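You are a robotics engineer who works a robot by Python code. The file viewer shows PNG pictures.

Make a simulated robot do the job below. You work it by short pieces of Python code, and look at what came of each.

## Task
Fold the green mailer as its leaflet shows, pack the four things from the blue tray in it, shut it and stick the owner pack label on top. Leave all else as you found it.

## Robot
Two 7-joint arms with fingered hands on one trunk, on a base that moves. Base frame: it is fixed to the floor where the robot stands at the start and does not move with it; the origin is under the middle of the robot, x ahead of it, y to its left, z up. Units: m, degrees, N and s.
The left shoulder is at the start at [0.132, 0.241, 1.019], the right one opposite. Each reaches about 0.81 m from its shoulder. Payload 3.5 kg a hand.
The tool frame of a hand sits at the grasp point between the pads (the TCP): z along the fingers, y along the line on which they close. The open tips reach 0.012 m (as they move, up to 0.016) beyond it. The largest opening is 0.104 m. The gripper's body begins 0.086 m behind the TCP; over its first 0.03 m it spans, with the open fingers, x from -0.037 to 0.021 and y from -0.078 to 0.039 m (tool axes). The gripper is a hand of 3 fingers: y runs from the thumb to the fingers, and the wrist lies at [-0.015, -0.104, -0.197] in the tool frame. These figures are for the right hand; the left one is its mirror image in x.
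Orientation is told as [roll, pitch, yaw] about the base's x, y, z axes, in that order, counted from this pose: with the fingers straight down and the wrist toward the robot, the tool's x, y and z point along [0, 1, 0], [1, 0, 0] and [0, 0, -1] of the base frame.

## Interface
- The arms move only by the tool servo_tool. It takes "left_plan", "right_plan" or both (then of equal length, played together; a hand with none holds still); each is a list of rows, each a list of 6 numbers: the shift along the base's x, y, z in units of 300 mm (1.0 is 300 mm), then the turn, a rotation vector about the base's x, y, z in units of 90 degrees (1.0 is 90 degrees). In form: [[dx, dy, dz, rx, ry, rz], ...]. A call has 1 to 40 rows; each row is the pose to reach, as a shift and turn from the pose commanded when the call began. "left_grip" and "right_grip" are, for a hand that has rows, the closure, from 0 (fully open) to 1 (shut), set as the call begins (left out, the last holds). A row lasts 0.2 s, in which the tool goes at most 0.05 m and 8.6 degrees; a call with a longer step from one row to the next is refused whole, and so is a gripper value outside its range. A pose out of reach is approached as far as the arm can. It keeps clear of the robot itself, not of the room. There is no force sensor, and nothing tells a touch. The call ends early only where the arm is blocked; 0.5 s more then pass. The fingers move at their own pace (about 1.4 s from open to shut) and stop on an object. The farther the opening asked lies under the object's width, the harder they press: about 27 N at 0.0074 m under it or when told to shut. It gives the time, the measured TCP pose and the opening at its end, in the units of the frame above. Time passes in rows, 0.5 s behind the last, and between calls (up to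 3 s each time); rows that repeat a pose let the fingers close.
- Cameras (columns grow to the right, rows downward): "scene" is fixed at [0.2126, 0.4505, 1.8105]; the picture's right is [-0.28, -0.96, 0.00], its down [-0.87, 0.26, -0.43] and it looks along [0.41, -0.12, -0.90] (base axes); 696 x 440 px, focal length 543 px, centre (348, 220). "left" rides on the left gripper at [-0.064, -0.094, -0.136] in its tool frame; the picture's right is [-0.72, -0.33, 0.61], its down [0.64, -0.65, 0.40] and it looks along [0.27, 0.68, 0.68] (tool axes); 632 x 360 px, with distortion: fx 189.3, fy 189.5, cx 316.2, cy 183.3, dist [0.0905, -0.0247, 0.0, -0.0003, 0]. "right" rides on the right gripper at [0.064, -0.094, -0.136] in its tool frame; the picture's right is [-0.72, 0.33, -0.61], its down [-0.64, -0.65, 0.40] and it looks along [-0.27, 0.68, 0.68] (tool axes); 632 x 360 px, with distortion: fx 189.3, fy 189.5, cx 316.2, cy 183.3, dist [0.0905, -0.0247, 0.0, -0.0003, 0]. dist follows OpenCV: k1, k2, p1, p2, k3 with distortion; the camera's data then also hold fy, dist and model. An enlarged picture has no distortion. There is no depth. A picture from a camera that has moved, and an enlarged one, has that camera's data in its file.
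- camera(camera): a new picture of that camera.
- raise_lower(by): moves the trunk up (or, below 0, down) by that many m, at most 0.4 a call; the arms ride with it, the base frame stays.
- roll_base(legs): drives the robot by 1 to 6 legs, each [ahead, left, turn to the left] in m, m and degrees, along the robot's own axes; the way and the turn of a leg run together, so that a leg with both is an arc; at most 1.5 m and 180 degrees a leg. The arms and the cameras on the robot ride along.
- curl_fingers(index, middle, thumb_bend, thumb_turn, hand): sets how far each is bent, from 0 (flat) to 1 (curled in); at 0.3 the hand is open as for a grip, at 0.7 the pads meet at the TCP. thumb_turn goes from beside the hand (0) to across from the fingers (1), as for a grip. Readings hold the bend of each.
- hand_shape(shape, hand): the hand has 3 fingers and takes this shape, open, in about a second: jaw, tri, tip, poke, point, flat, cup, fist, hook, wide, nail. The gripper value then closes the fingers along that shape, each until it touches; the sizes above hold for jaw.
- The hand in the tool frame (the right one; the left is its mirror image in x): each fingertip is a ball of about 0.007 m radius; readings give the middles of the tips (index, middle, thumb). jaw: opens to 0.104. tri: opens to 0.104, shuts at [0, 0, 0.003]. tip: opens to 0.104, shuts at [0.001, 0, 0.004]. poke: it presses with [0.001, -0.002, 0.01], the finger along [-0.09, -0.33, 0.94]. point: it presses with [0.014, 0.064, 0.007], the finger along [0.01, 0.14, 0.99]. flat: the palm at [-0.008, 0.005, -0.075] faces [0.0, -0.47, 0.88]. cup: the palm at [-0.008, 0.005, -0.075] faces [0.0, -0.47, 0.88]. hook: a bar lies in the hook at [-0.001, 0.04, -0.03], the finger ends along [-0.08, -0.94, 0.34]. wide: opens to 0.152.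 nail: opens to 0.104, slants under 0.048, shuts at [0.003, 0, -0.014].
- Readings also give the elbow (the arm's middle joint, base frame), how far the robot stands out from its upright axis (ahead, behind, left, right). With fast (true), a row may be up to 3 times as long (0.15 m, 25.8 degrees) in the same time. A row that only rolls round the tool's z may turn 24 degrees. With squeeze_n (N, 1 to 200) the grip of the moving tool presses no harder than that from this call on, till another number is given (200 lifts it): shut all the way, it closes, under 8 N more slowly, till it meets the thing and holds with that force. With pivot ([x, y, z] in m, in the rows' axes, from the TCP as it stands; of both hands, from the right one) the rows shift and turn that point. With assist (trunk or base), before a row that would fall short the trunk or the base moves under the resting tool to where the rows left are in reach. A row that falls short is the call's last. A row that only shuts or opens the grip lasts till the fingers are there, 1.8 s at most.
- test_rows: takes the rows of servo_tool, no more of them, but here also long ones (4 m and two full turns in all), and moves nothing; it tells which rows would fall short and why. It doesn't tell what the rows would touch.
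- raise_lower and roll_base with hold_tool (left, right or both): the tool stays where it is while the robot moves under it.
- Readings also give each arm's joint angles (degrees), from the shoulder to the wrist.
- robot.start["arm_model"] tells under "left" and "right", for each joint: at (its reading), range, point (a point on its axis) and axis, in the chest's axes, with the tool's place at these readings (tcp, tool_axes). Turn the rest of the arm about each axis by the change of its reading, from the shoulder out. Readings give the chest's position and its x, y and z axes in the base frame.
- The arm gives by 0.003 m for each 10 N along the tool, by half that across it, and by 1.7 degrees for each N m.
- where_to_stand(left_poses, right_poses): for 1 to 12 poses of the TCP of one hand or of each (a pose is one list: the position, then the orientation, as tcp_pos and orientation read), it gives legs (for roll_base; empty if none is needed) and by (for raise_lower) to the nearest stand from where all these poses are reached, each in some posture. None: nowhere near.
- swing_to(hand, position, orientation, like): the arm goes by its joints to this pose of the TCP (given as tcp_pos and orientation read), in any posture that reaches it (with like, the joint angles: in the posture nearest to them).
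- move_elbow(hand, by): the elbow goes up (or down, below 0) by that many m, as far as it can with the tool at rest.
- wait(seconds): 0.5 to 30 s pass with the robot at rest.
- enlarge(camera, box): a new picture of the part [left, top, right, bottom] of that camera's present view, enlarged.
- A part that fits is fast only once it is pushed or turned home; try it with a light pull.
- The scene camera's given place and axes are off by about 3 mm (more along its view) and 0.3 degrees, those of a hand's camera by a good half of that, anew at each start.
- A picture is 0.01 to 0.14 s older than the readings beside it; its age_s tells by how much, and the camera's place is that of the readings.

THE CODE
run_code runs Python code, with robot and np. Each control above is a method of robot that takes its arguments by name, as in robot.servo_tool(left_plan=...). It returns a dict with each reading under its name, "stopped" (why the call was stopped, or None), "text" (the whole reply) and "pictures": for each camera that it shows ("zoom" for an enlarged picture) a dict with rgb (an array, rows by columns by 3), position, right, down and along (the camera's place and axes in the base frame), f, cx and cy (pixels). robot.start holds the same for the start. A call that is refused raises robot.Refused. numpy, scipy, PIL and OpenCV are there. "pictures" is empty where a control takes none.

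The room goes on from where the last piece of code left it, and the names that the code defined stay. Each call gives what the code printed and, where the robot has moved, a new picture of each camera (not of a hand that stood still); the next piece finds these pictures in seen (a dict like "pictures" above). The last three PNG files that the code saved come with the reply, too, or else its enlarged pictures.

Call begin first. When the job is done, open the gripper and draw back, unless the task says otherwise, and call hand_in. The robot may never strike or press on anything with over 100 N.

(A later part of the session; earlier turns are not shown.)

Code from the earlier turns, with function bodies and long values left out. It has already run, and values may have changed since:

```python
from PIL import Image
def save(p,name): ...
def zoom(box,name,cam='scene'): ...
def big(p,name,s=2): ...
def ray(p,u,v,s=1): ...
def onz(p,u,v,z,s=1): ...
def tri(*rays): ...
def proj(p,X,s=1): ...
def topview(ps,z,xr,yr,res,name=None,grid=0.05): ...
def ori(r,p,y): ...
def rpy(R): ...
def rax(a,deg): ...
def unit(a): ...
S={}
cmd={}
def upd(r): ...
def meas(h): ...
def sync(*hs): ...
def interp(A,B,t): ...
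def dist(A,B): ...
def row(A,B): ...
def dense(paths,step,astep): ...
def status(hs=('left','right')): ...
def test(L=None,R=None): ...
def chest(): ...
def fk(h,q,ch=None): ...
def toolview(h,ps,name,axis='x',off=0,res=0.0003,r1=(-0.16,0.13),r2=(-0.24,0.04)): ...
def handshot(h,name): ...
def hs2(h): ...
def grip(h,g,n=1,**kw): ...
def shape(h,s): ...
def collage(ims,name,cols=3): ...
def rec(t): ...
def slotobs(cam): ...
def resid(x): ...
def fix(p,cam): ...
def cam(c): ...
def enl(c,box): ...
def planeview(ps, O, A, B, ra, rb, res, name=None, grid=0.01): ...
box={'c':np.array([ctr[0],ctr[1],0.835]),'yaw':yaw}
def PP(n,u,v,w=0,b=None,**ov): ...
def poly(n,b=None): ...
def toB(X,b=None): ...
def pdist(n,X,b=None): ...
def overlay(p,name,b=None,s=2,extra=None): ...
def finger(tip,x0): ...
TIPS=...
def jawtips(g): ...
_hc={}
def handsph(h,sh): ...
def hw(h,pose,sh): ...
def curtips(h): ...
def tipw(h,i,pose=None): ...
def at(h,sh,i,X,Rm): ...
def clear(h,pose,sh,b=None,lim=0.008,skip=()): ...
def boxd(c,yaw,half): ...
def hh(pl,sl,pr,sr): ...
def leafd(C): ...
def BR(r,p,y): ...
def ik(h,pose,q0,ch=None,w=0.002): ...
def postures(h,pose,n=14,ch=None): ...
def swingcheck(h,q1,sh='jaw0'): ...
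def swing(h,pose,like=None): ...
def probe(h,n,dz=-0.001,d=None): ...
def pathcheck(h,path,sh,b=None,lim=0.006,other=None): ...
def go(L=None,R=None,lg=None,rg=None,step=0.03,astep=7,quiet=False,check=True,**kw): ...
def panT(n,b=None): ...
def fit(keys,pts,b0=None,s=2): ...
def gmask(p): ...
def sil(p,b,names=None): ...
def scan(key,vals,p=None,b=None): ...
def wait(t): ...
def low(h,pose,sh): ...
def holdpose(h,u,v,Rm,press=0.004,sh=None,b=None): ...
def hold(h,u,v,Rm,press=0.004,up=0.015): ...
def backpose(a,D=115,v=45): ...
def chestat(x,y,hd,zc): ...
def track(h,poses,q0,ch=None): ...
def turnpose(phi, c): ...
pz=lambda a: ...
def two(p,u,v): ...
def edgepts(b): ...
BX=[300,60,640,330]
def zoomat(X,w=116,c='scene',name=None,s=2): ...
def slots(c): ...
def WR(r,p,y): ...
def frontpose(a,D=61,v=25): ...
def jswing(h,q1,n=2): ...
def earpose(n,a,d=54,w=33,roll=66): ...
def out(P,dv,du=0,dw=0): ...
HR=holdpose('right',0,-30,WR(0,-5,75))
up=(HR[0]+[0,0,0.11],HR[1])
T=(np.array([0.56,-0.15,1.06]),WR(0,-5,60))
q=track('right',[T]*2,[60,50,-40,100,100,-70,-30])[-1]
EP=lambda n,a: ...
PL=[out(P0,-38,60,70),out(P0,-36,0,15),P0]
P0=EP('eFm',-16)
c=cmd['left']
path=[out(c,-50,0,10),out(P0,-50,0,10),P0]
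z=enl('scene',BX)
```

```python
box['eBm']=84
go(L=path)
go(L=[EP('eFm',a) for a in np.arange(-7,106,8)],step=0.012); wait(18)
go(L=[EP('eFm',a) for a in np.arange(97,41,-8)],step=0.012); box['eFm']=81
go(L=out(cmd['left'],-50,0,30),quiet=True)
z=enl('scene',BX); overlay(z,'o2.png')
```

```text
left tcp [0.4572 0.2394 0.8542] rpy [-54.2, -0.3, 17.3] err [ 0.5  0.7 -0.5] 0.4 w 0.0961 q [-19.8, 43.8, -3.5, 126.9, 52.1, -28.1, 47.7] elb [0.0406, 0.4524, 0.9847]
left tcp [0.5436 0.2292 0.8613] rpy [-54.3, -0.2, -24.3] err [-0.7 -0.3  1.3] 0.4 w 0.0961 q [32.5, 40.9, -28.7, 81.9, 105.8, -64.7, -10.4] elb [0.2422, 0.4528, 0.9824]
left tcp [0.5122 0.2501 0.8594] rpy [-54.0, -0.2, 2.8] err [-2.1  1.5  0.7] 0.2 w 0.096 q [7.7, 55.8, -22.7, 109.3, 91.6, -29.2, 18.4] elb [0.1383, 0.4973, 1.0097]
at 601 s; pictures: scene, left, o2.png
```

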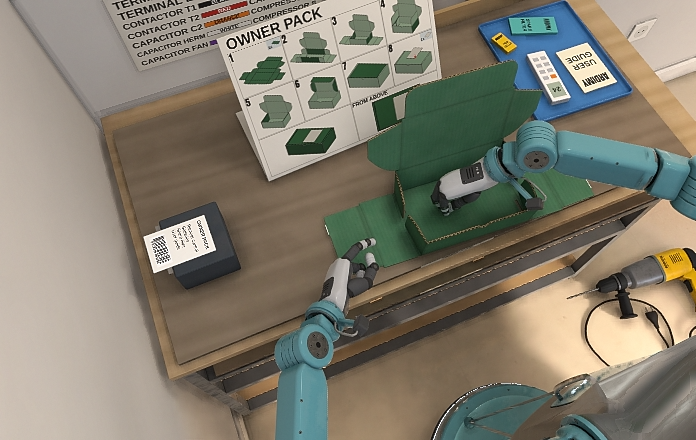

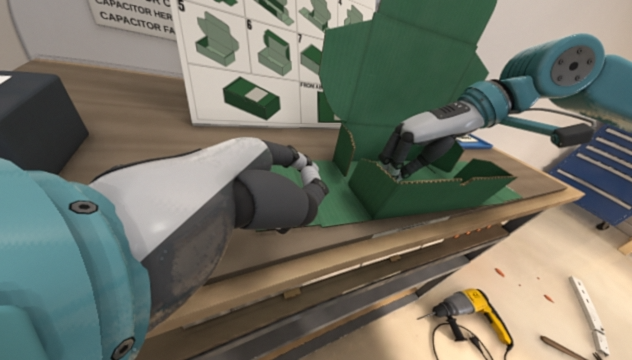

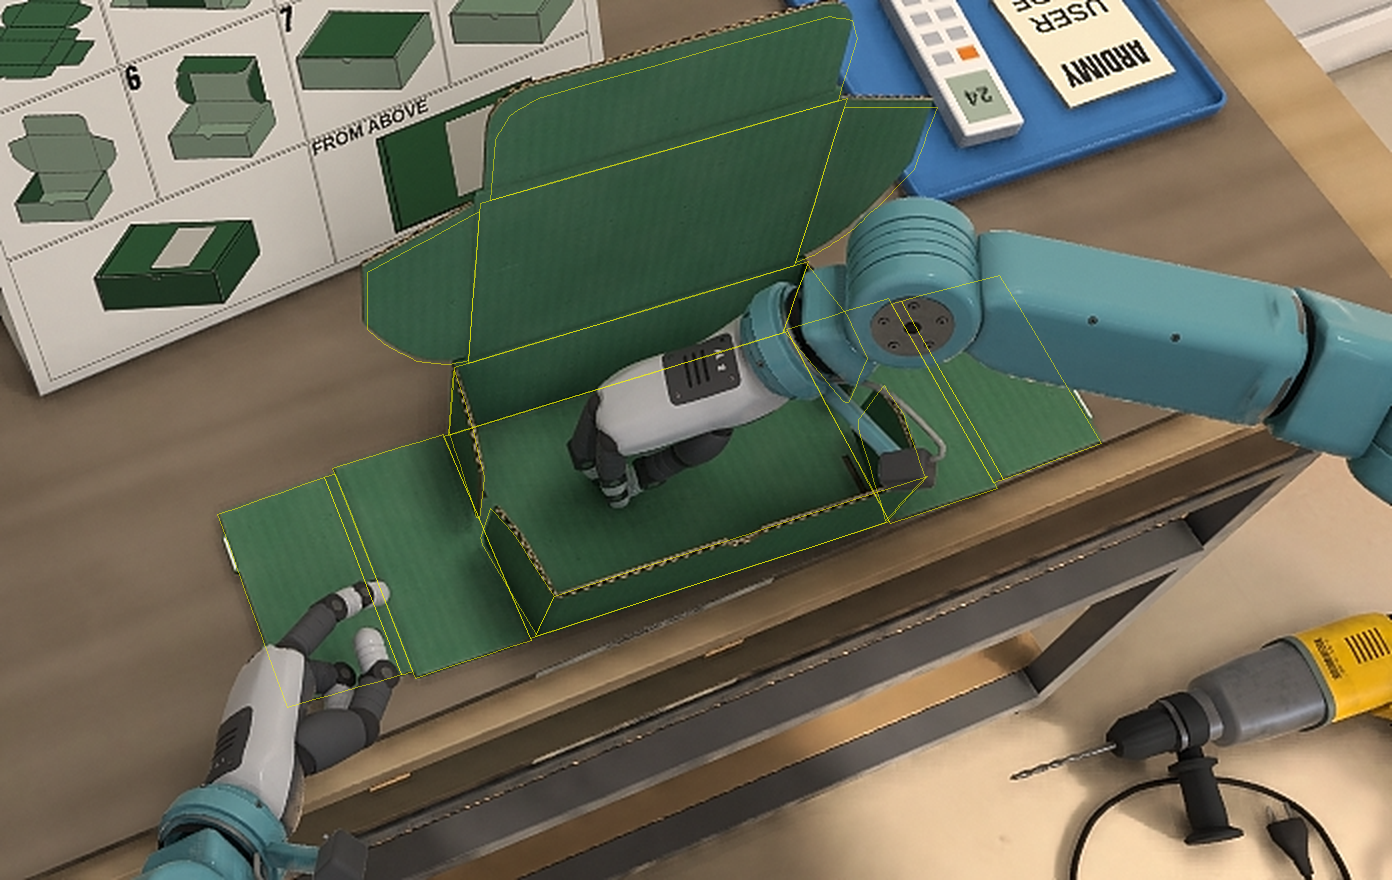

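```python
go(L=out(cmd['left'],-20,30,40),quiet=True)
c=cmd['right']; c=(c[0]+[0,0,0.0035],c[1]); go(R=c,step=0.003)
Rz=rax([0,0,1],4.3); cb=box['c'].copy(); new=np.array([0.5515-0.114*0.083+0.031,0.083,cb[2]])
go(R=(new+Rz@(c[0]-cb),Rz@c[1]),step=0.004)
box['c']=new; box['yaw']+=4.3
BX=[300,80,640,350]; z=enl('scene',BX); overlay(z,'o2.png')
```

```text
right tcp [0.6211 0.119  0.8464] rpy [0.2, -5.2, 77.2] err [0.7 1.1 2.9] 0.3 w 0.0 q [65.9, 12.1, -69.7, 72.7, 71.0, -51.6, -21.5] elb [0.4529, -0.2332, 1.0408]
right tcp [0.571  0.1141 0.8466] rpy [-0.3, -5.3, 81.4] err [1.4 1.3 3.1] 0.4 w 0.0 q [63.7, 16.9, -72.3, 85.9, 67.6, -52.1, -16.1] elb [0.4431, -0.2592, 1.0343]
at 605 s; pictures: scene, right, left, o2.png
```

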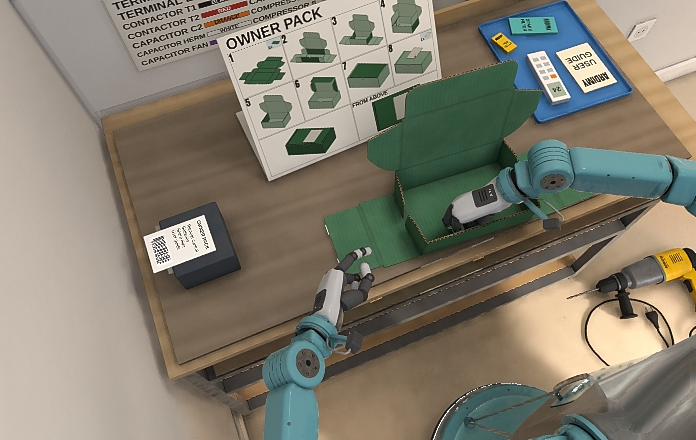

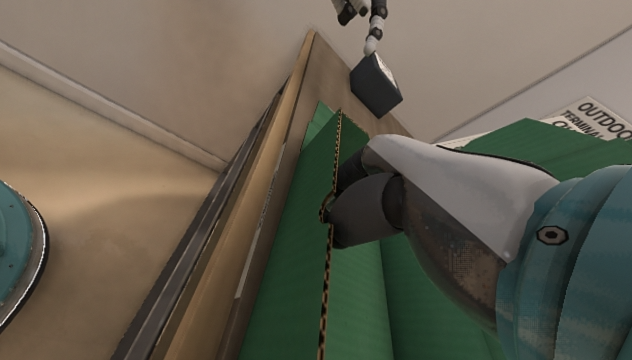

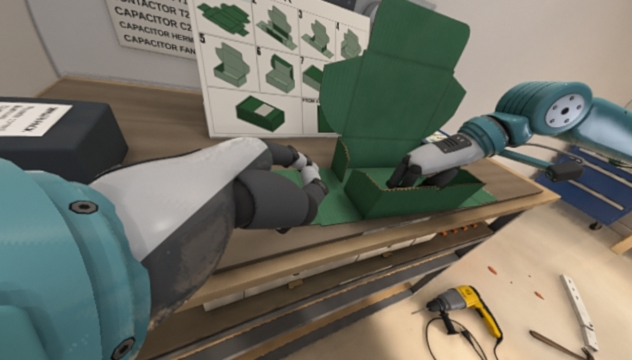

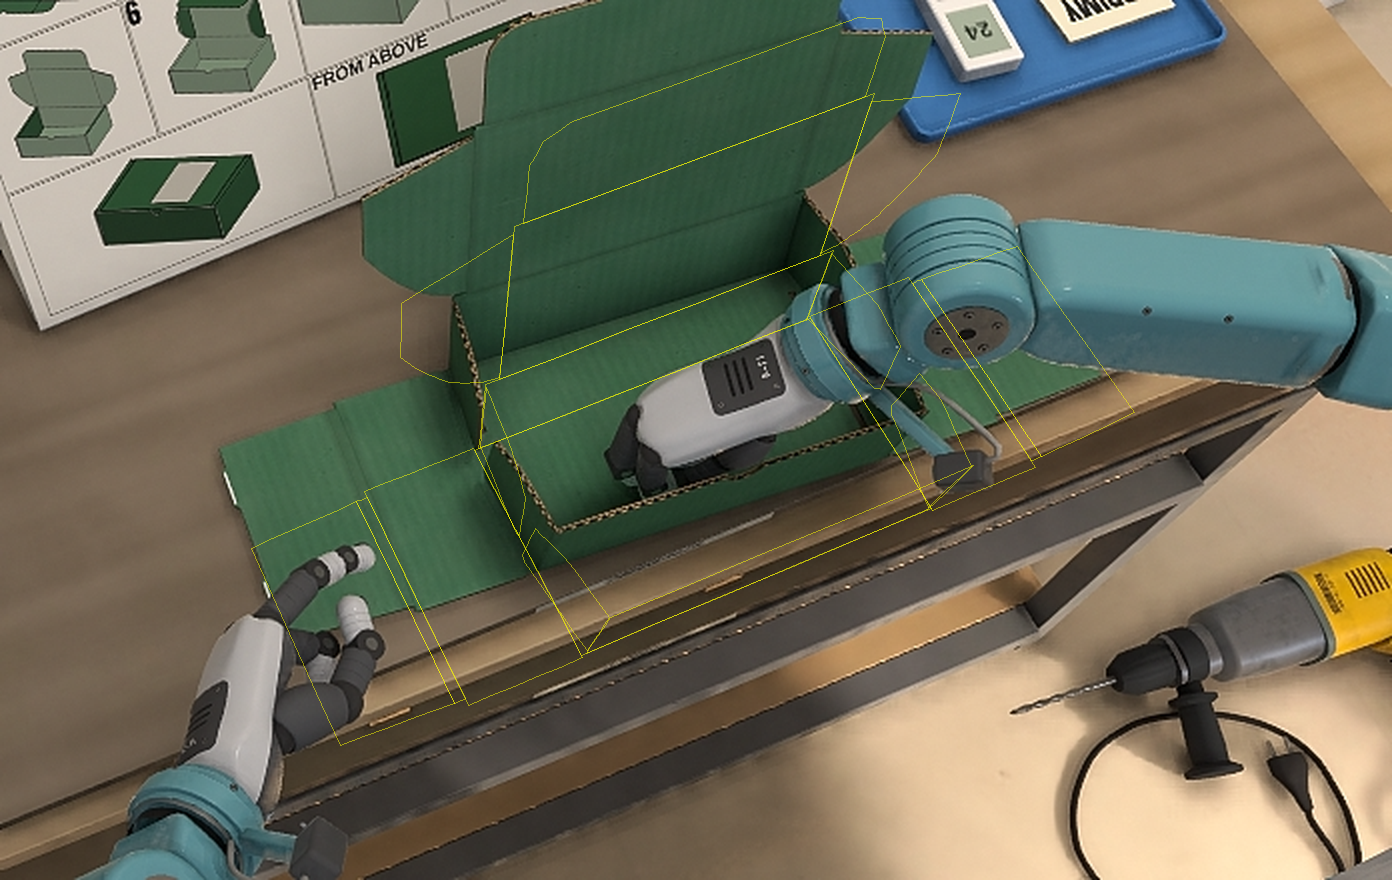

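```python
box['c']=cb; box['yaw']-=4.3; box.update(B=84.5,F=85)
hold('right',0,-45,WR(0,-5,75),press=0.006)
shape('left','nail'); grip('left',0.55); print(S['left_fingertips'],S['left_grip_width'],S['left_bend'])
TIPS['nail']=curtips('left').tolist(); _hc.clear()
Rn=WR(0,-5,-90)
def nailpose(h,X,Rm): return at(h,'nail',2,X,Rm)
N0=nailpose('left',PP('base',0,-287,14),Rn)
path=[out(N0,0,20,90),N0]; pathcheck('left',path,'nail',lim=0.012,other='jaw1')
go(L=path)
probe('left',7,-0.0015)
zoomat(tipw('left',2),100,'left','z1.png')
```

```text
right tcp [0.6206 0.1338 0.8466] rpy [-0.1, -5.4, 77.4] err [0.8 0.9 6.6] 0.4 w 0.0 q [66.2, 9.4, -69.9, 70.0, 70.5, -51.0, -22.0] elb [0.4504, -0.2191, 1.0421]
[[-0.0015, 0.0291, -0.0142], [0.0089, -0.0043, -0.0473], [-0.0008, -0.0314, -0.0146]] 0.0461 [0.61, 0.93, 0.39, 1.0]
left clear: {('Im', 'idxT'): 11, ('table', 'thT'): 7, ('table', 'th'): 8} (111, 'idx', 'idx')
left tcp [0.6112 0.3437 0.8372] rpy [-0.3, -5.0, -87.9] err [-1.3  1.5  0.7] 0.3 w 0.0464 q [60.6, 31.3, -36.4, 46.8, 88.6, -91.4, -93.0] elb [0.3473, 0.4196, 1.0515]
[0.6125 0.3422 0.835 ] [-2.  -0.9  0.8] [-0.1  0.2 -0. ] tipz [0.8525 0.8825 0.8485] [[-0.0015, 0.0291, -0.0142], [0.0089, -0.0043, -0.0473], [-0.0013, -0.0316, -0.0156]]
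[0.6125 0.3422 0.8335] [-0.6  0.3 -0.3] [-0.1  0.2 -0.2] tipz [0.8499 0.8799 0.8459] [[-0.0015, 0.0291, -0.0142], [0.0089, -0.0043, -0.0473], [-0.0013, -0.0316, -0.0156]]
[0.6125 0.3422 0.832 ] [-2.2  0.7  0.6] [-0.1  0.2 -0.2] tipz [0.8493 0.8793 0.8453] [[-0.0015, 0.0291, -0.0142], [0.0089, -0.0043, -0.0473], [-0.0013, -0.0316, -0.0156]]
[0.6125 0.3422 0.8305] [-2.  -0.5 -0.1] [-0.1  0.2 -0.2] tipz [0.8471 0.8771 0.8431] [[-0.0015, 0.0291, -0.0142], [0.0089, -0.0043, -0.0473], [-0.0013, -0.0316, -0.0156]]
[0.6125 0.3422 0.829 ] [-0.6 -0.1  1.6] [-0.1  0.3 -0.2] tipz [0.8473 0.8773 0.8433] [[-0.0015, 0.0291, -0.0142], [0.0089, -0.0043, -0.0473], [-0.0013, -0.0316, -0.0156]]
[0.6125 0.3422 0.8275] [-1.8  0.3  0.6] [-0.1  0.2 -0.2] tipz [0.8448 0.8748 0.8408] [[-0.0015, 0.0291, -0.0142], [0.0089, -0.0043, -0.0473], [-0.0013, -0.0316, -0.0156]]
[0.6125 0.3422 0.826 ] [-1.4  0.7  1.9] [-0.1  0.2 -0. ] tipz [0.8446 0.8746 0.8407] [[-0.0015, 0.0291, -0.0142], [0.0089, -0.0043, -0.0473], [-0.0014, -0.031, -0.0156]]
at 618 s; pictures: scene, right, left, z1.png
```

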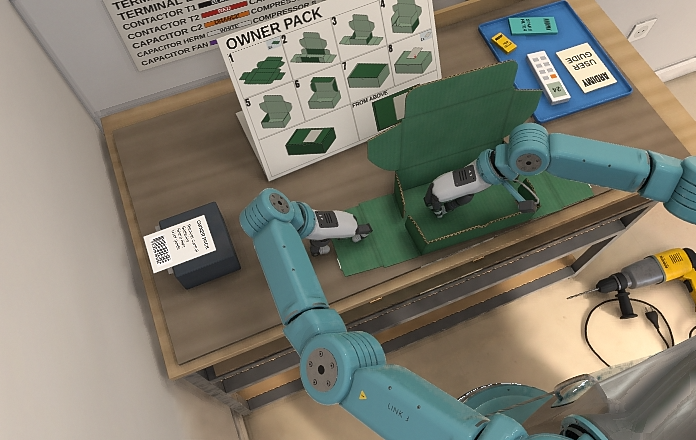

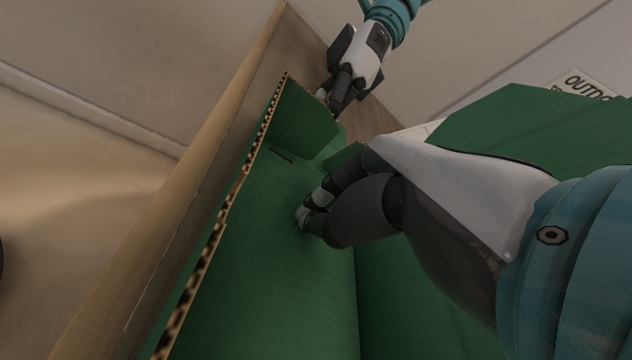

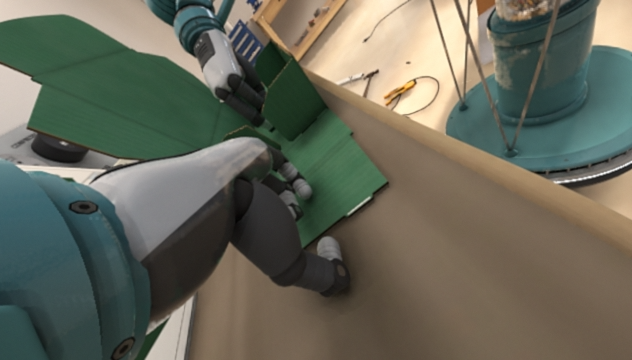

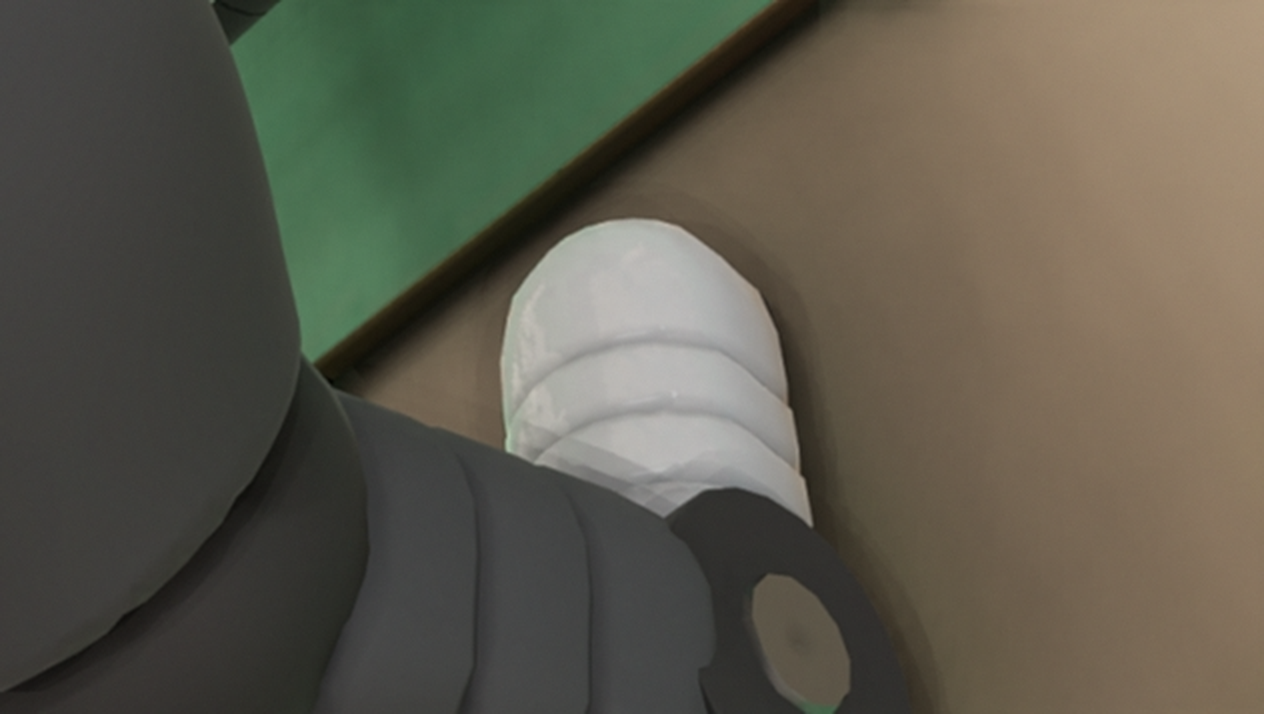

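```python
probe('left',5,d=panT('base')[0]@np.array([0,0.0032,0]))
print(toB(tipw('left',2)))
za=zoomat(tipw('left',2),130,'left')
go(L=out(cmd['left'],0.5,0,12),step=0.002)
zb=zoomat(tipw('left',2),130,'left')
collage([Image.fromarray(a['rgb']) for a in(za,zb)],'z1.png',2)
```

```text
[0.6127 0.339  0.826 ] [-1.3  2.5  3.5] [0.1 0.3 0.1] tipz [0.8461 0.8762 0.84  ] [[-0.0015, 0.0291, -0.0142], [0.0089, -0.0043, -0.0473], [-0.0012, -0.0317, -0.0133]]
[0.6128 0.3358 0.826 ] [-0.9  1.2  2.4] [ 0.1  0.2 -0. ] tipz [0.845  0.8751 0.8398] [[-0.0015, 0.0291, -0.0142], [0.0089, -0.0043, -0.0473], [0.0005, -0.0319, -0.0142]]
[0.6129 0.3326 0.826 ] [-1.7  0.   2. ] [ 0.2  0.2 -0.2] tipz [0.8446 0.8747 0.8389] [[-0.0015, 0.0291, -0.0142], [0.0089, -0.0043, -0.0473], [0.0001, -0.0308, -0.0135]]
[0.613  0.3294 0.826 ] [0.1 1.4 2.5] [ 0.2  0.1 -0.2] tipz [0.8451 0.8753 0.8409] [[-0.0015, 0.0291, -0.0142], [0.0089, -0.0043, -0.0473], [-0.0012, -0.0317, -0.0151]]
[0.6131 0.3262 0.826 ] [-2.1  4.1  2.3] [0.2 0.2 0.1] tipz [0.8449 0.875  0.8396] [[-0.0015, 0.0291, -0.0142], [0.0089, -0.0043, -0.0473], [-0.001, -0.0315, -0.014]]
[   2.1867 -275.1951    5.3184]
left tcp [0.6112 0.3301 0.8376] rpy [-0.1, -4.8, -87.8] err [-2.   4.4 -0.4] 0.2 w 0.0466 q [59.4, 31.1, -36.0, 50.2, 88.0, -90.6, -90.2] elb [0.3447, 0.416, 1.0454]
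at 623 s; pictures: scene, left, z1.png
```

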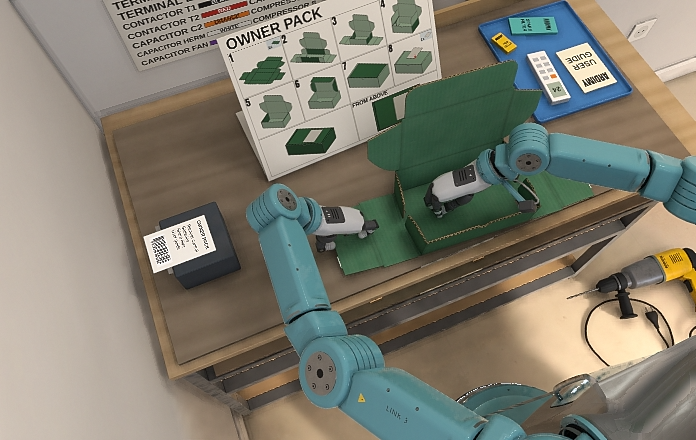

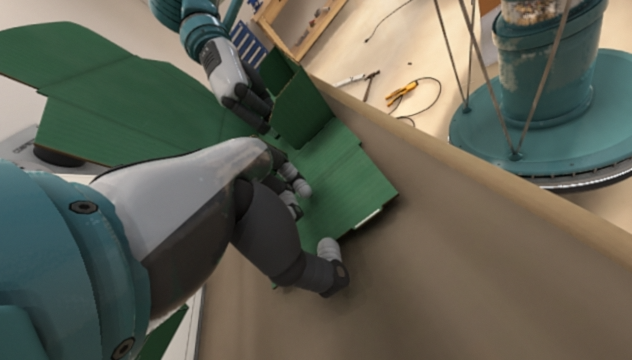

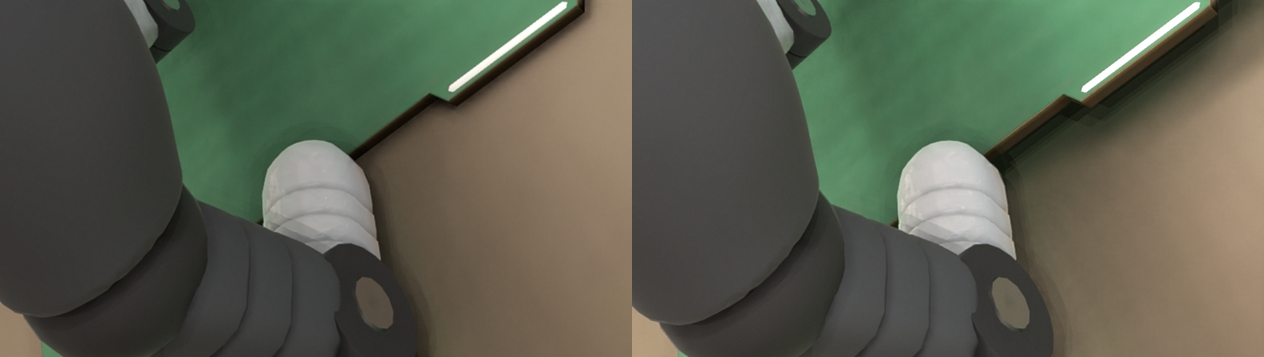

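```python
def arc(h,P,phi,k=0.5,dr=0):
    s=1 if h=='right' else -1; Rb=panT('base')[0]; ax=Rb[:,0]*s; O=PP('base',0,119*s,0)
    t=np.array(TIPS['nail'][2])*([-1,1,1] if h=='left' else [1,1,1]); X=P[0]+P[1]@t
    d=rax(ax,phi)@(X-O); d=d*(1+dr/np.linalg.norm(d)); Rm=rax(ax,phi*k)@P[1]
    return (O+d-Rm@t,Rm)
A0=cmd['left']
go(L=[arc('left',A0,a,0.6,-0.0015*a/32) for a in np.arange(2,33,2)],step=0.01)
box.update(Sm=28,Tm=7,Im=7); z=enl('scene',BX); overlay(z,'o1.png'); status()
```

```text
left tcp [0.6123 0.2987 0.9043] rpy [0.1, 14.3, -87.7] err [-1.9 -0.3 -0.7] 0.2 w 0.0462 q [66.2, 32.3, -45.8, 72.4, 77.2, -94.6, -64.9] elb [0.359, 0.4206, 1.0712]
left tcp [0.6123 0.2987 0.9043] rpy [0.1, 14.3, -87.7] err [-1.9 -0.3 -0.7] 0.2 w 0.0462 q [66.2, 32.3, -45.8, 72.4, 77.2, -94.6, -64.9] elb [0.359, 0.4206, 1.0712]
right tcp [0.6206 0.134  0.8466] rpy [-0.1, -5.5, 77.4] err [0.8 1.1 6.6] 0.5 w 0.0 q [66.2, 9.5, -69.9, 70.1, 70.6, -51.0, -22.0] elb [0.4528, -0.2176, 1.0425]
at 627 s; pictures: scene, left, o1.png
```

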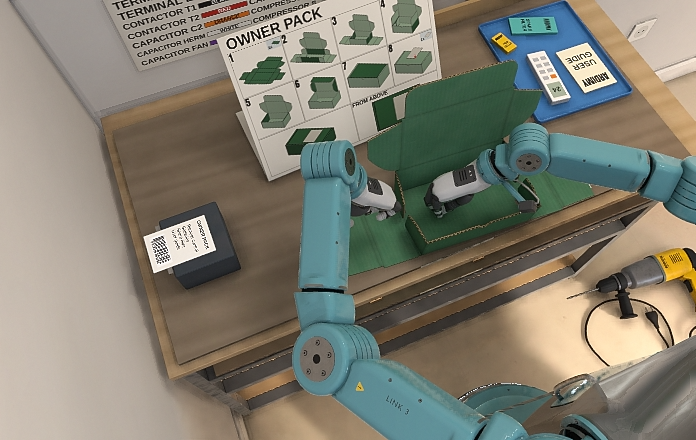

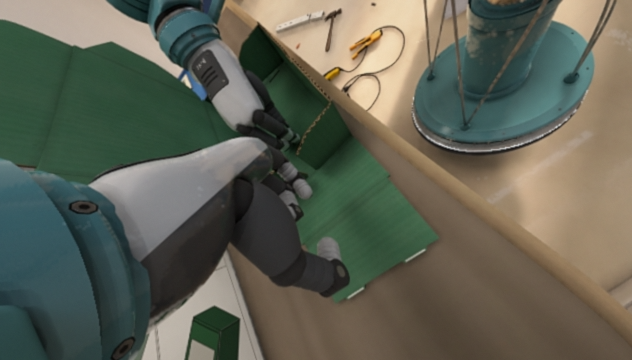

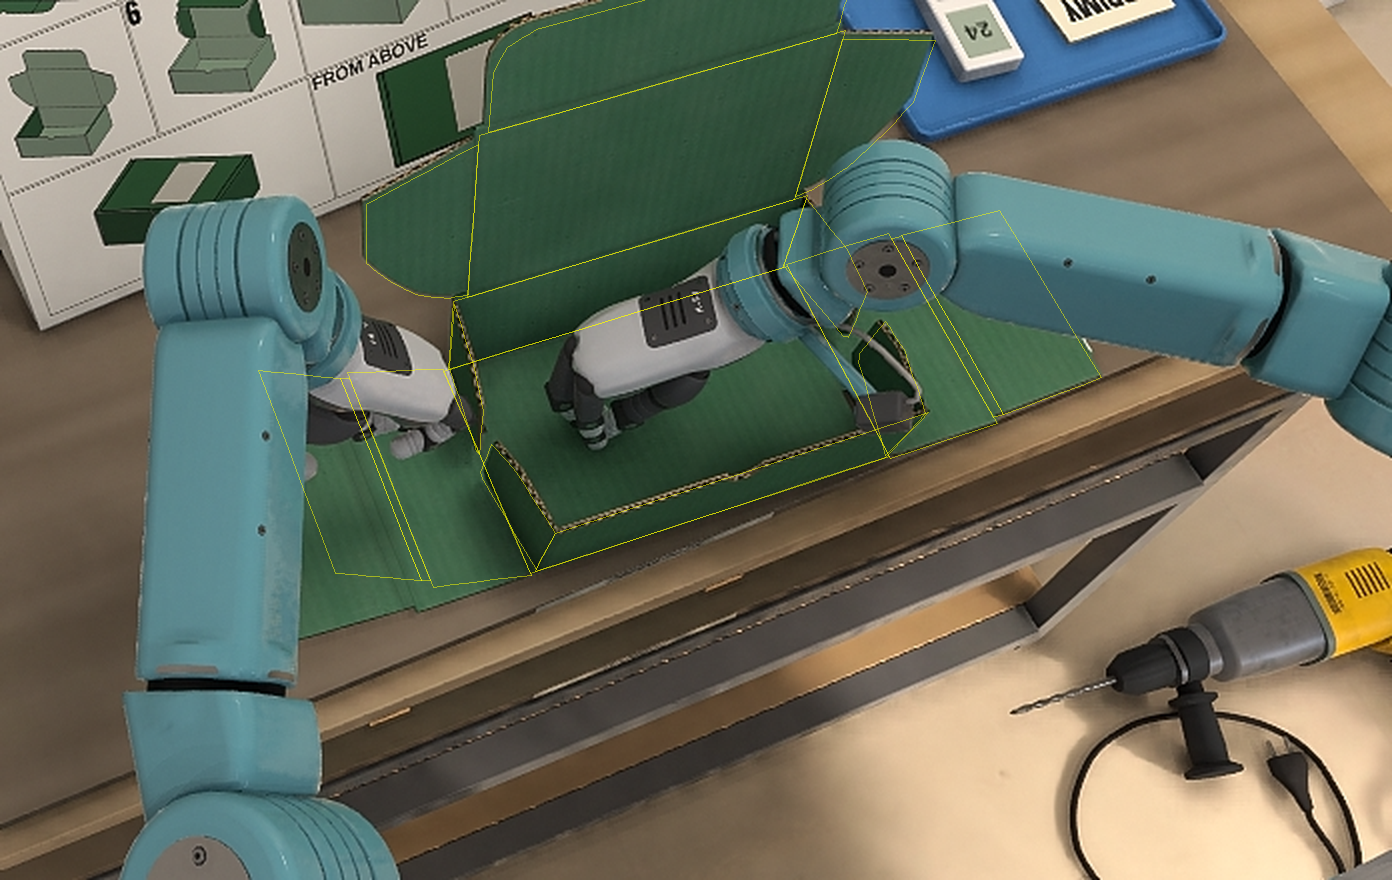

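```python
box.update(Sm=0,Tm=0,Im=0)
go(L=[out(N0,-8,0,60),out(N0,-8,0,4)],quiet=True)
zl=zoomat(PP('base',20,-260,0),260,'left'); overlay(zl,'o1.png')
```

```text
at 628 s; pictures: scene, left, o1.png
```

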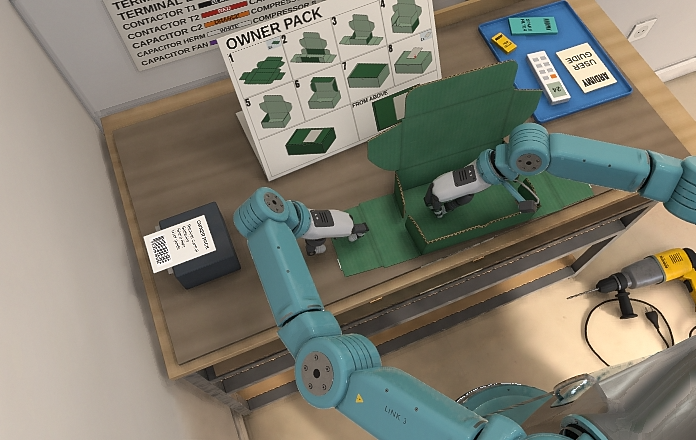

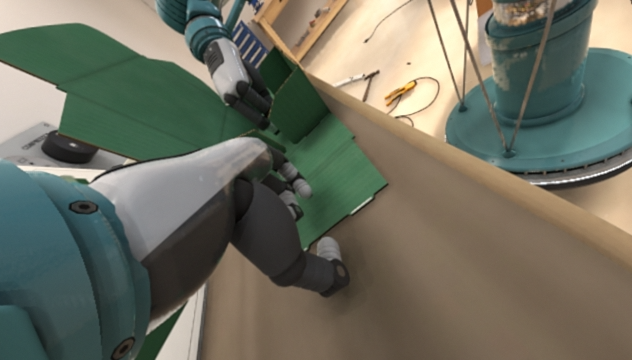

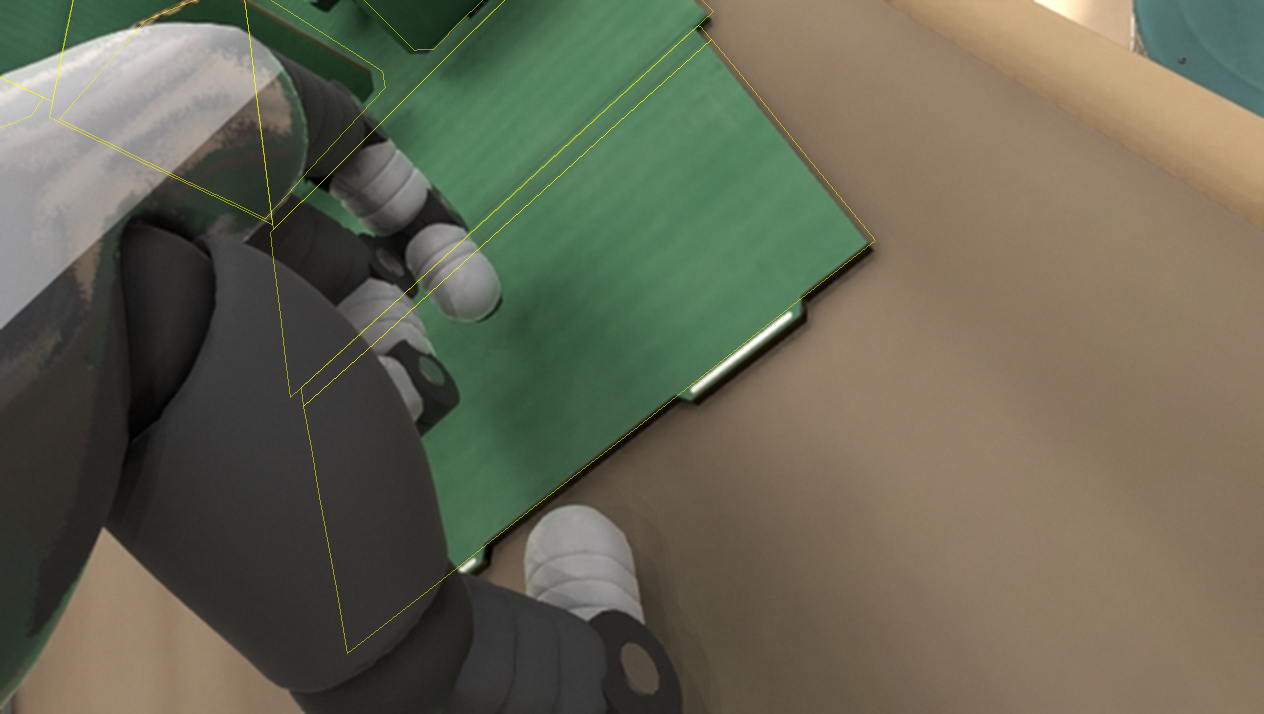

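```python
go(L=[out(N0,-8,0,70),(np.array([0.50,0.37,0.97]),WR(-20,-5,-40))],quiet=True); shape('left','point')
c=cmd['right']; go(R=(c[0]+[0,0,0.11],c[1]),quiet=True)
def wallpinch(h,v,depth=20,pitch=-3):
    Rm=WR(0,pitch,0); return (PP('F',145-depth,v,0)-Rm@[0,-0.001,0.003],Rm)
Wp=wallpinch('right',28)
go(R=[out(Wp,0,0,50)],rg=0.6); go(R=Wp,step=0.012)
grip('right',1,squeeze_n=15); print(S['right_fingertips'])
def carry(h,newc,dyaw,step=0.005,lift=0.002):
    c=cmd[h]; Rz=rax([0,0,1],dyaw); new=np.r_[newc,box['c'][2]]; T=(new+Rz@(c[0]-box['c']),Rz@c[1])
    go(**{h[0].upper():[(c[0]+[0,0,lift],c[1]),(T[0]+[0,0,lift],T[1]),T]},step=step,astep=1.5)
    box['c']=new; box['yaw']+=dyaw
carry('right',[0.5515-0.114*0.083+0.031,0.083],4.3)
z=enl('scene',BX); overlay(z,'o2.png')
```

```text
right tcp [0.5466 0.0576 0.9409] rpy [0.4, -3.3, 2.1] err [-0.3  0.6  0.8] 0.5 w 0.0394 q [69.2, 11.6, -75.0, 114.4, 24.2, -109.5, 84.7] elb [0.4593, -0.2329, 1.0529]
right tcp [0.5482 0.058  0.8906] rpy [0.2, -3.2, 2.3] err [1.3 1.  0.5] 0.3 w 0.0394 q [67.8, 13.5, -82.4, 111.4, 21.6, -102.2, 88.9] elb [0.451, -0.2405, 1.0452]
[[0.0078, 0.0049, 0.0043], [-0.0106, 0.0051, 0.004], [-0.0007, -0.0077, 0.0032]]
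right tcp [0.5015 0.0462 0.889 ] rpy [0.1, -3.3, 6.2] err [ 0.6 -0.4 -1.1] 0.4 w 0.0 q [66.4, 15.6, -85.4, 121.5, 20.4, -106.2, 91.0] elb [0.4476, -0.2522, 1.0398]
at 644 s; pictures: scene, right, left, o2.png
```

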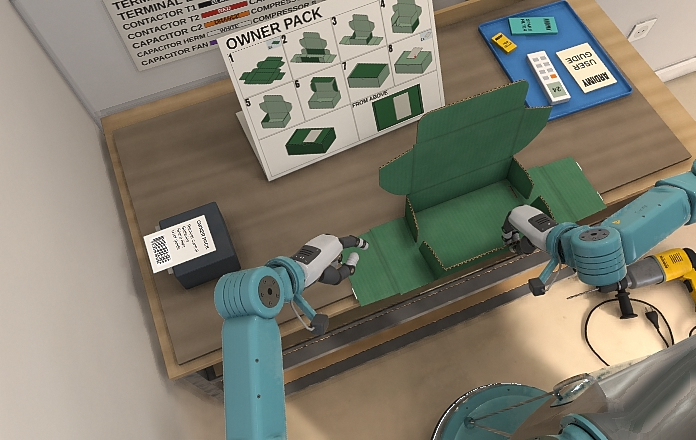

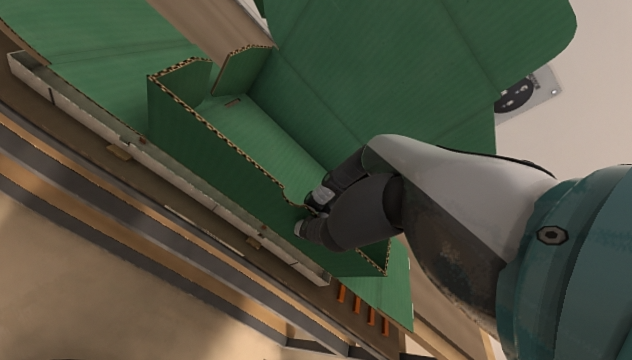

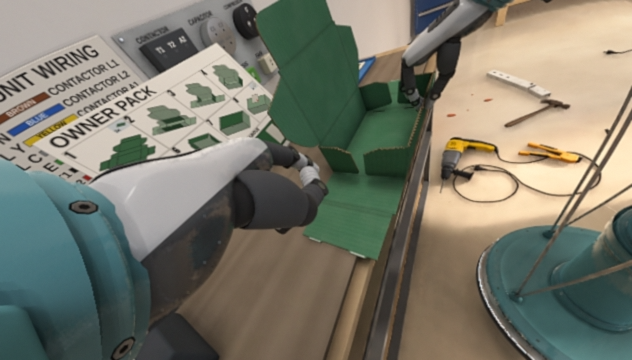

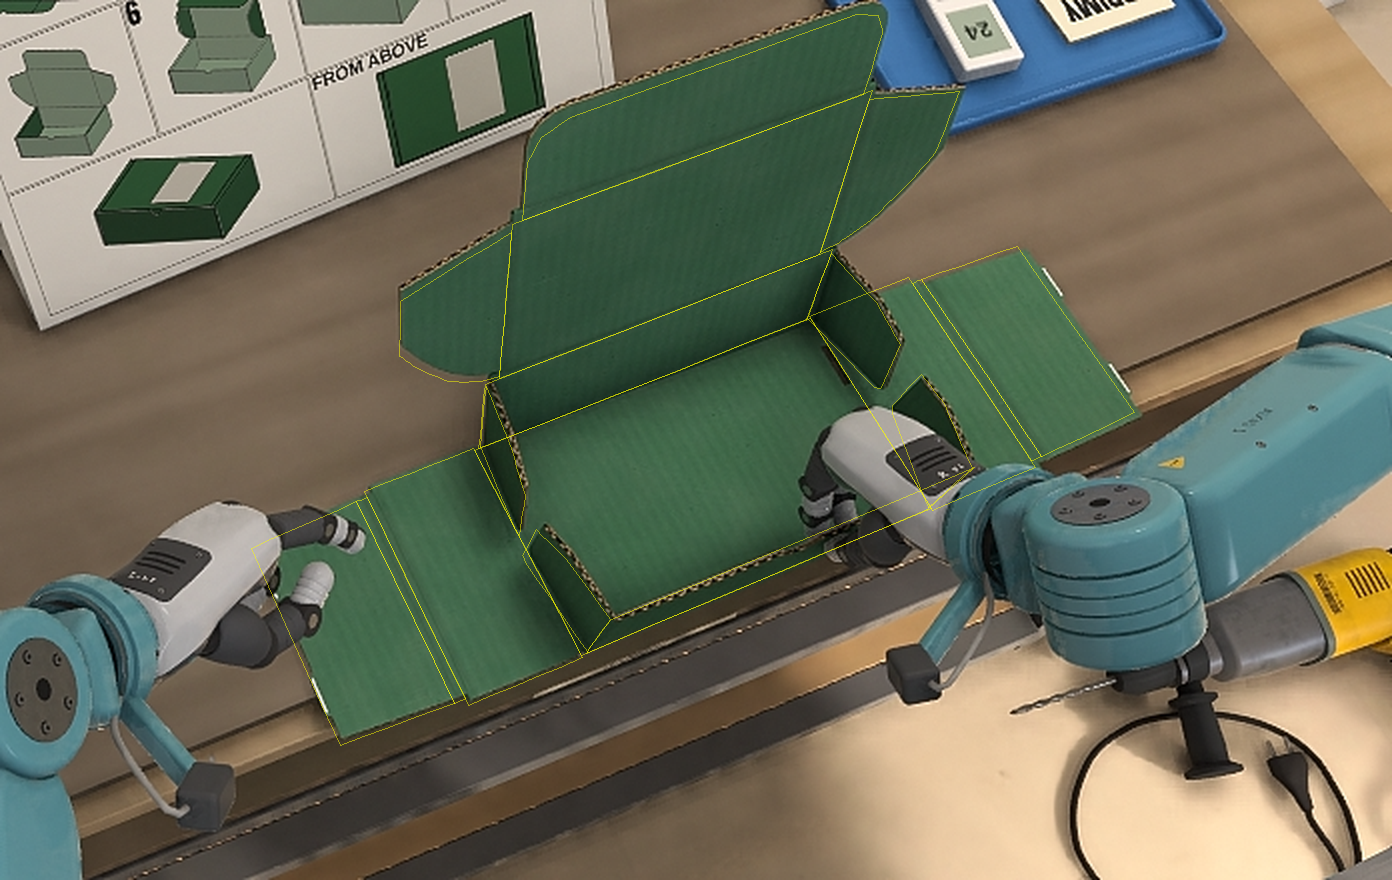

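```python
grip('right',0.6); go(R=out(cmd['right'],0,0,55),quiet=True); grip('right',1,squeeze_n=200)
z=enl('scene',BX)
box.update(fit(['x','y','yaw'],[('Im',66,-270,z,339,740),('Ip',-66,270,z,1022,249),('Ip',66,270,z,1140,413),('Sm',73.5,-192.5,z,467,700)]))
HR=holdpose('right',8,-55,WR(0,-5,75)); go(R=(HR[0]+[0,0,0.11],HR[1]),quiet=True); hold('right',8,-55,WR(0,-5,75),press=0.006)
def sidepose(h,a,D=60):
    s=1 if h=='right' else -1; n='Sp' if s>0 else 'Sm'
    u=np.interp(a,[22,60],[65,15]); roll=np.interp(a,[0,15,45,70,92],[108,104,80,66,62]); yw=np.interp(a,[0,30,80],[-12,-5,25])
    return at(h,'point',0,PP(n,u,s*(119+D),-8.3,**{n:a}),WR(s*roll,0,s*yw))
for a in(-8,0,10,20,30,45,60,75,90):
    P=sidepose('left',a); print(a,clear('left',P,'point',dict(box,Sm=max(a,0)),skip=('idxT',),lim=0.01),hh(P,'point',cmd['right'],'jaw1'))
P0=out(sidepose('left',0),0,14,-14)
PL=[(np.array([0.40,0.36,0.92]),WR(-80,0,5)),out(P0,-50,30,10),P0]; pathcheck('left',PL,'point',lim=0.012)
print(test(L=PL+[sidepose('left',a) for a in(0,20,45,70,90)]))
```

```text
{'x': 573.8, 'y': 81.5, 'yaw': 185.9} res [0.5 0.9 1.5 0.7]
right tcp [0.5603 0.1356 0.8463] rpy [-0.1, -5.0, 80.9] err [0.1 0.2 6.2] 0.1 w 0.0 q [71.5, 15.2, -84.2, 85.0, 70.3, -44.7, -8.1] elb [0.4627, -0.2454, 1.0634]
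-8 {('table', 'idx'): 2} (110, 'idxT', 'idx')
0 {('Sm', 'idx'): 3, ('Tm', 'idx'): 5, ('Im', 'idx'): 7, ('table', 'idx'): 2} (108, 'idxT', 'idx')
10 {('Sm', 'idx'): 4, ('Tm', 'idx'): 6, ('Im', 'idx'): 9, ('table', 'idx'): 2} (105, 'idxT', 'idx')
20 {('Sm', 'idx'): 5, ('Tm', 'idx'): 7, ('table', 'idx'): 6} (101, 'idxT', 'idx')
30 {('Sm', 'idx'): 5, ('Tm', 'idx'): 7} (92, 'idxT', 'idx')
45 {('Sm', 'idx'): 5, ('Tm', 'idx'): 7} (77, 'idxT', 'idx')
60 {('Sm', 'idx'): 5, ('Tm', 'idx'): 8} (62, 'idxT', 'idx')
75 {('Sm', 'idx'): 5, ('Tm', 'idx'): 9} (47, 'idxT', 'idx')
90 {('eFm', 'idx'): -1, ('Sm', 'idx'): 6, ('Tm', 'idx'): 10} (32, 'idxT', 'idx')
left clear: {} 
every row is in reach
left fingertips at the last pose, as now bent (base frame): [[0.545, 0.207, 0.895], [0.5, 0.289, 0.901], [0.523, 0.238, 0.91]]
at 654 s; pictures: scene, right, 544_zoom.png
```

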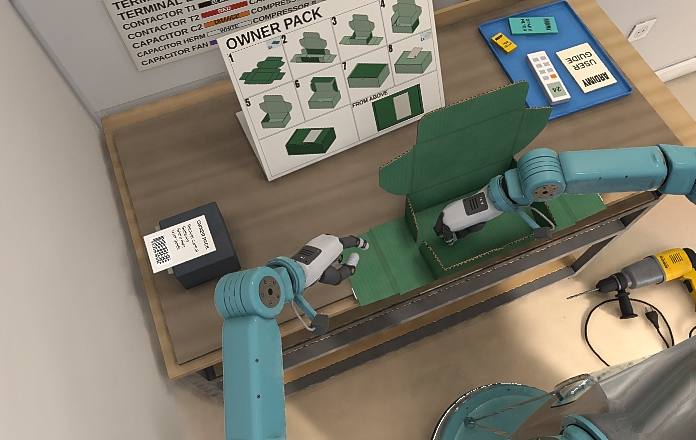

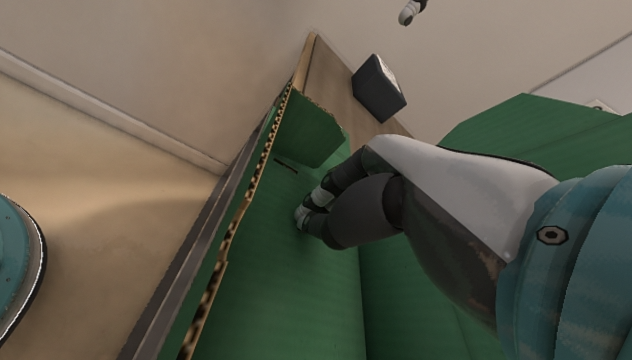

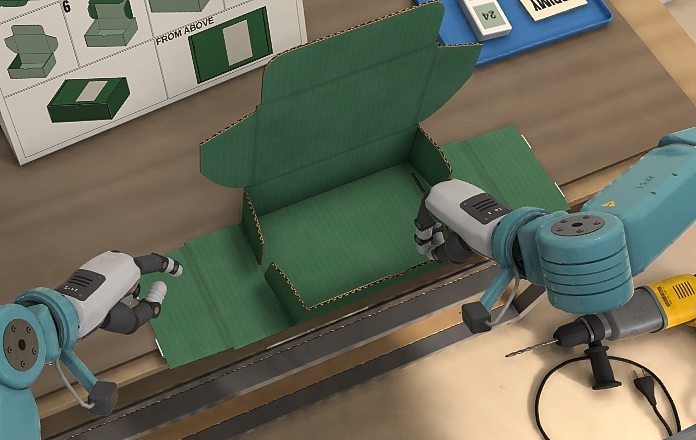

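```python
def sidepose(h,a,D=60):
    s=1 if h=='right' else -1; n='Sp' if s>0 else 'Sm'
    u=np.interp(a,[18,50],[66.5,15]); roll=np.interp(a,[0,15,45,70,92],[108,104,80,66,62]); yw=np.interp(a,[0,30,80],[-12,-5,25])
    return at(h,'point',0,PP(n,u,s*(119+D),-8.3,**{n:a}),WR(s*roll,0,s*yw))
P0=out(sidepose('left',0),0,14,-14)
PL=[(np.array([0.40,0.36,0.92]),WR(-80,0,5)),out(P0,-50,30,10),P0]
go(L=PL)
go(L=[out(sidepose('left',0),0,0,-8)]+[sidepose('left',a) for a in np.arange(0,46,5)],step=0.01)
box['Sm']=45; z=enl('scene',BX); overlay(z,'o2.png')
```

```text
left tcp [0.4168 0.228  0.7985] rpy [-107.8, -0.1, 17.9] err [-1.  -0.5 -0.4] 0.2 w 0.0 q [-12.1, 9.4, 7.4, 74.1, 139.4, -68.7, -35.2] elb [0.0583, 0.3002, 0.9003]
left tcp [0.4712 0.2478 0.8569] rpy [-79.8, 0.4, 1.8] err [-0.6  1.7 -0.5] 0.5 w 0.0961 q [-5.9, 36.2, -2.8, 96.7, 122.3, -49.8, -12.0] elb [0.0902, 0.4271, 0.9449]
at 661 s; pictures: scene, left, o2.png
```

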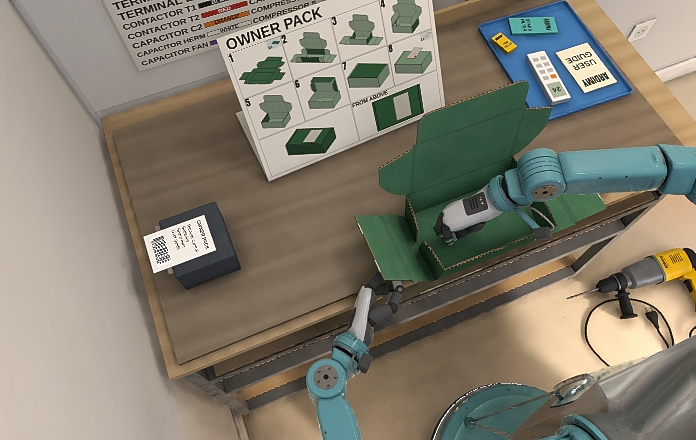

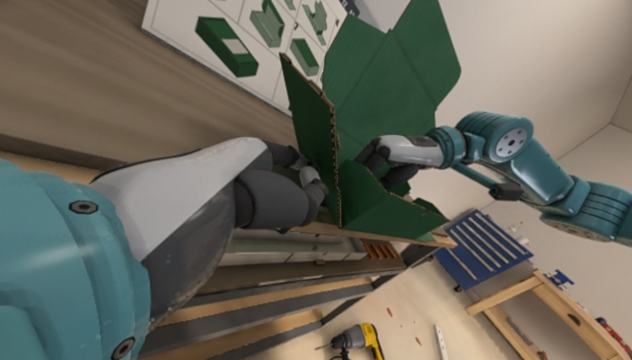

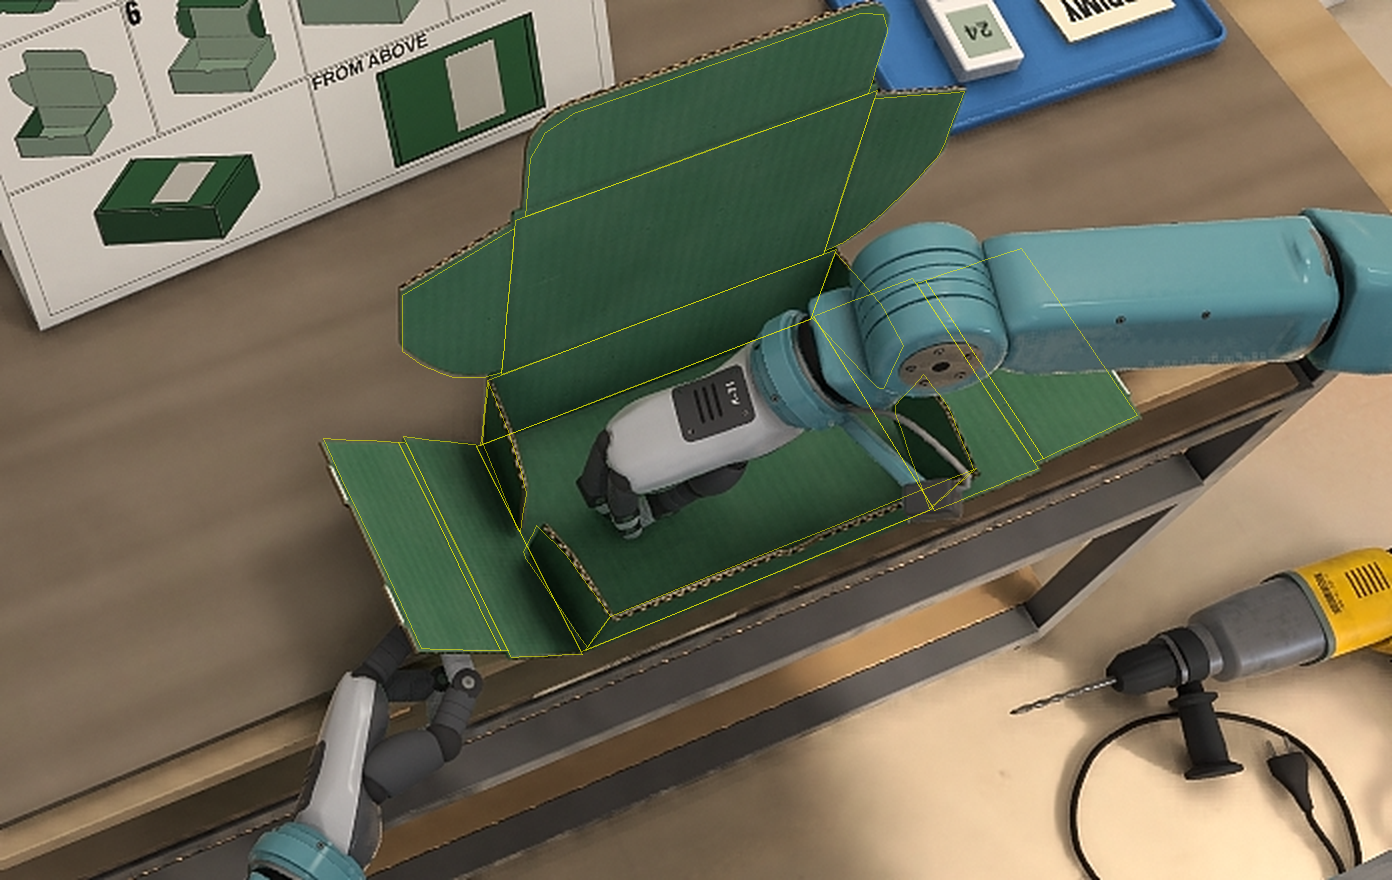

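```python
go(L=[sidepose('left',a) for a in (50,55,60,65,70,75,80,84,88,91)],step=0.01)
box.update(Sm=90,eFm=90,eBm=90); z=enl('scene',BX); overlay(z,'o1.png'); print(toB(tipw('left',0)),S['left_fingertips'][0]); wait(20)
go(L=[sidepose('left',a) for a in (85,75,65,55,48)],step=0.01); wait(0.5)
box.update(Sm=65,eFm=83,eBm=85); z=enl('scene',BX); overlay(z,'o2.png')
```

```text
left tcp [0.4889 0.2338 0.882 ] rpy [-62.3, -0.1, -18.6] err [-0.8  1.8 -0.4] 0.5 w 0.0961 q [14.8, 45.3, -16.0, 96.6, 110.2, -60.8, -4.4] elb [0.168, 0.4678, 0.9788]
[  16.2113 -128.7904   59.8388] [-0.0138, 0.0609, 0.0004]
left tcp [0.4754 0.2476 0.8609] rpy [-78.2, -0.2, 0.1] err [-1.5  0.6  0.9] 0.2 w 0.0 q [-3.9, 37.1, -3.6, 96.5, 120.6, -50.7, -10.6] elb [0.0957, 0.4326, 0.9495]
at 686 s; pictures: scene, left, o1.png, o2.png
```

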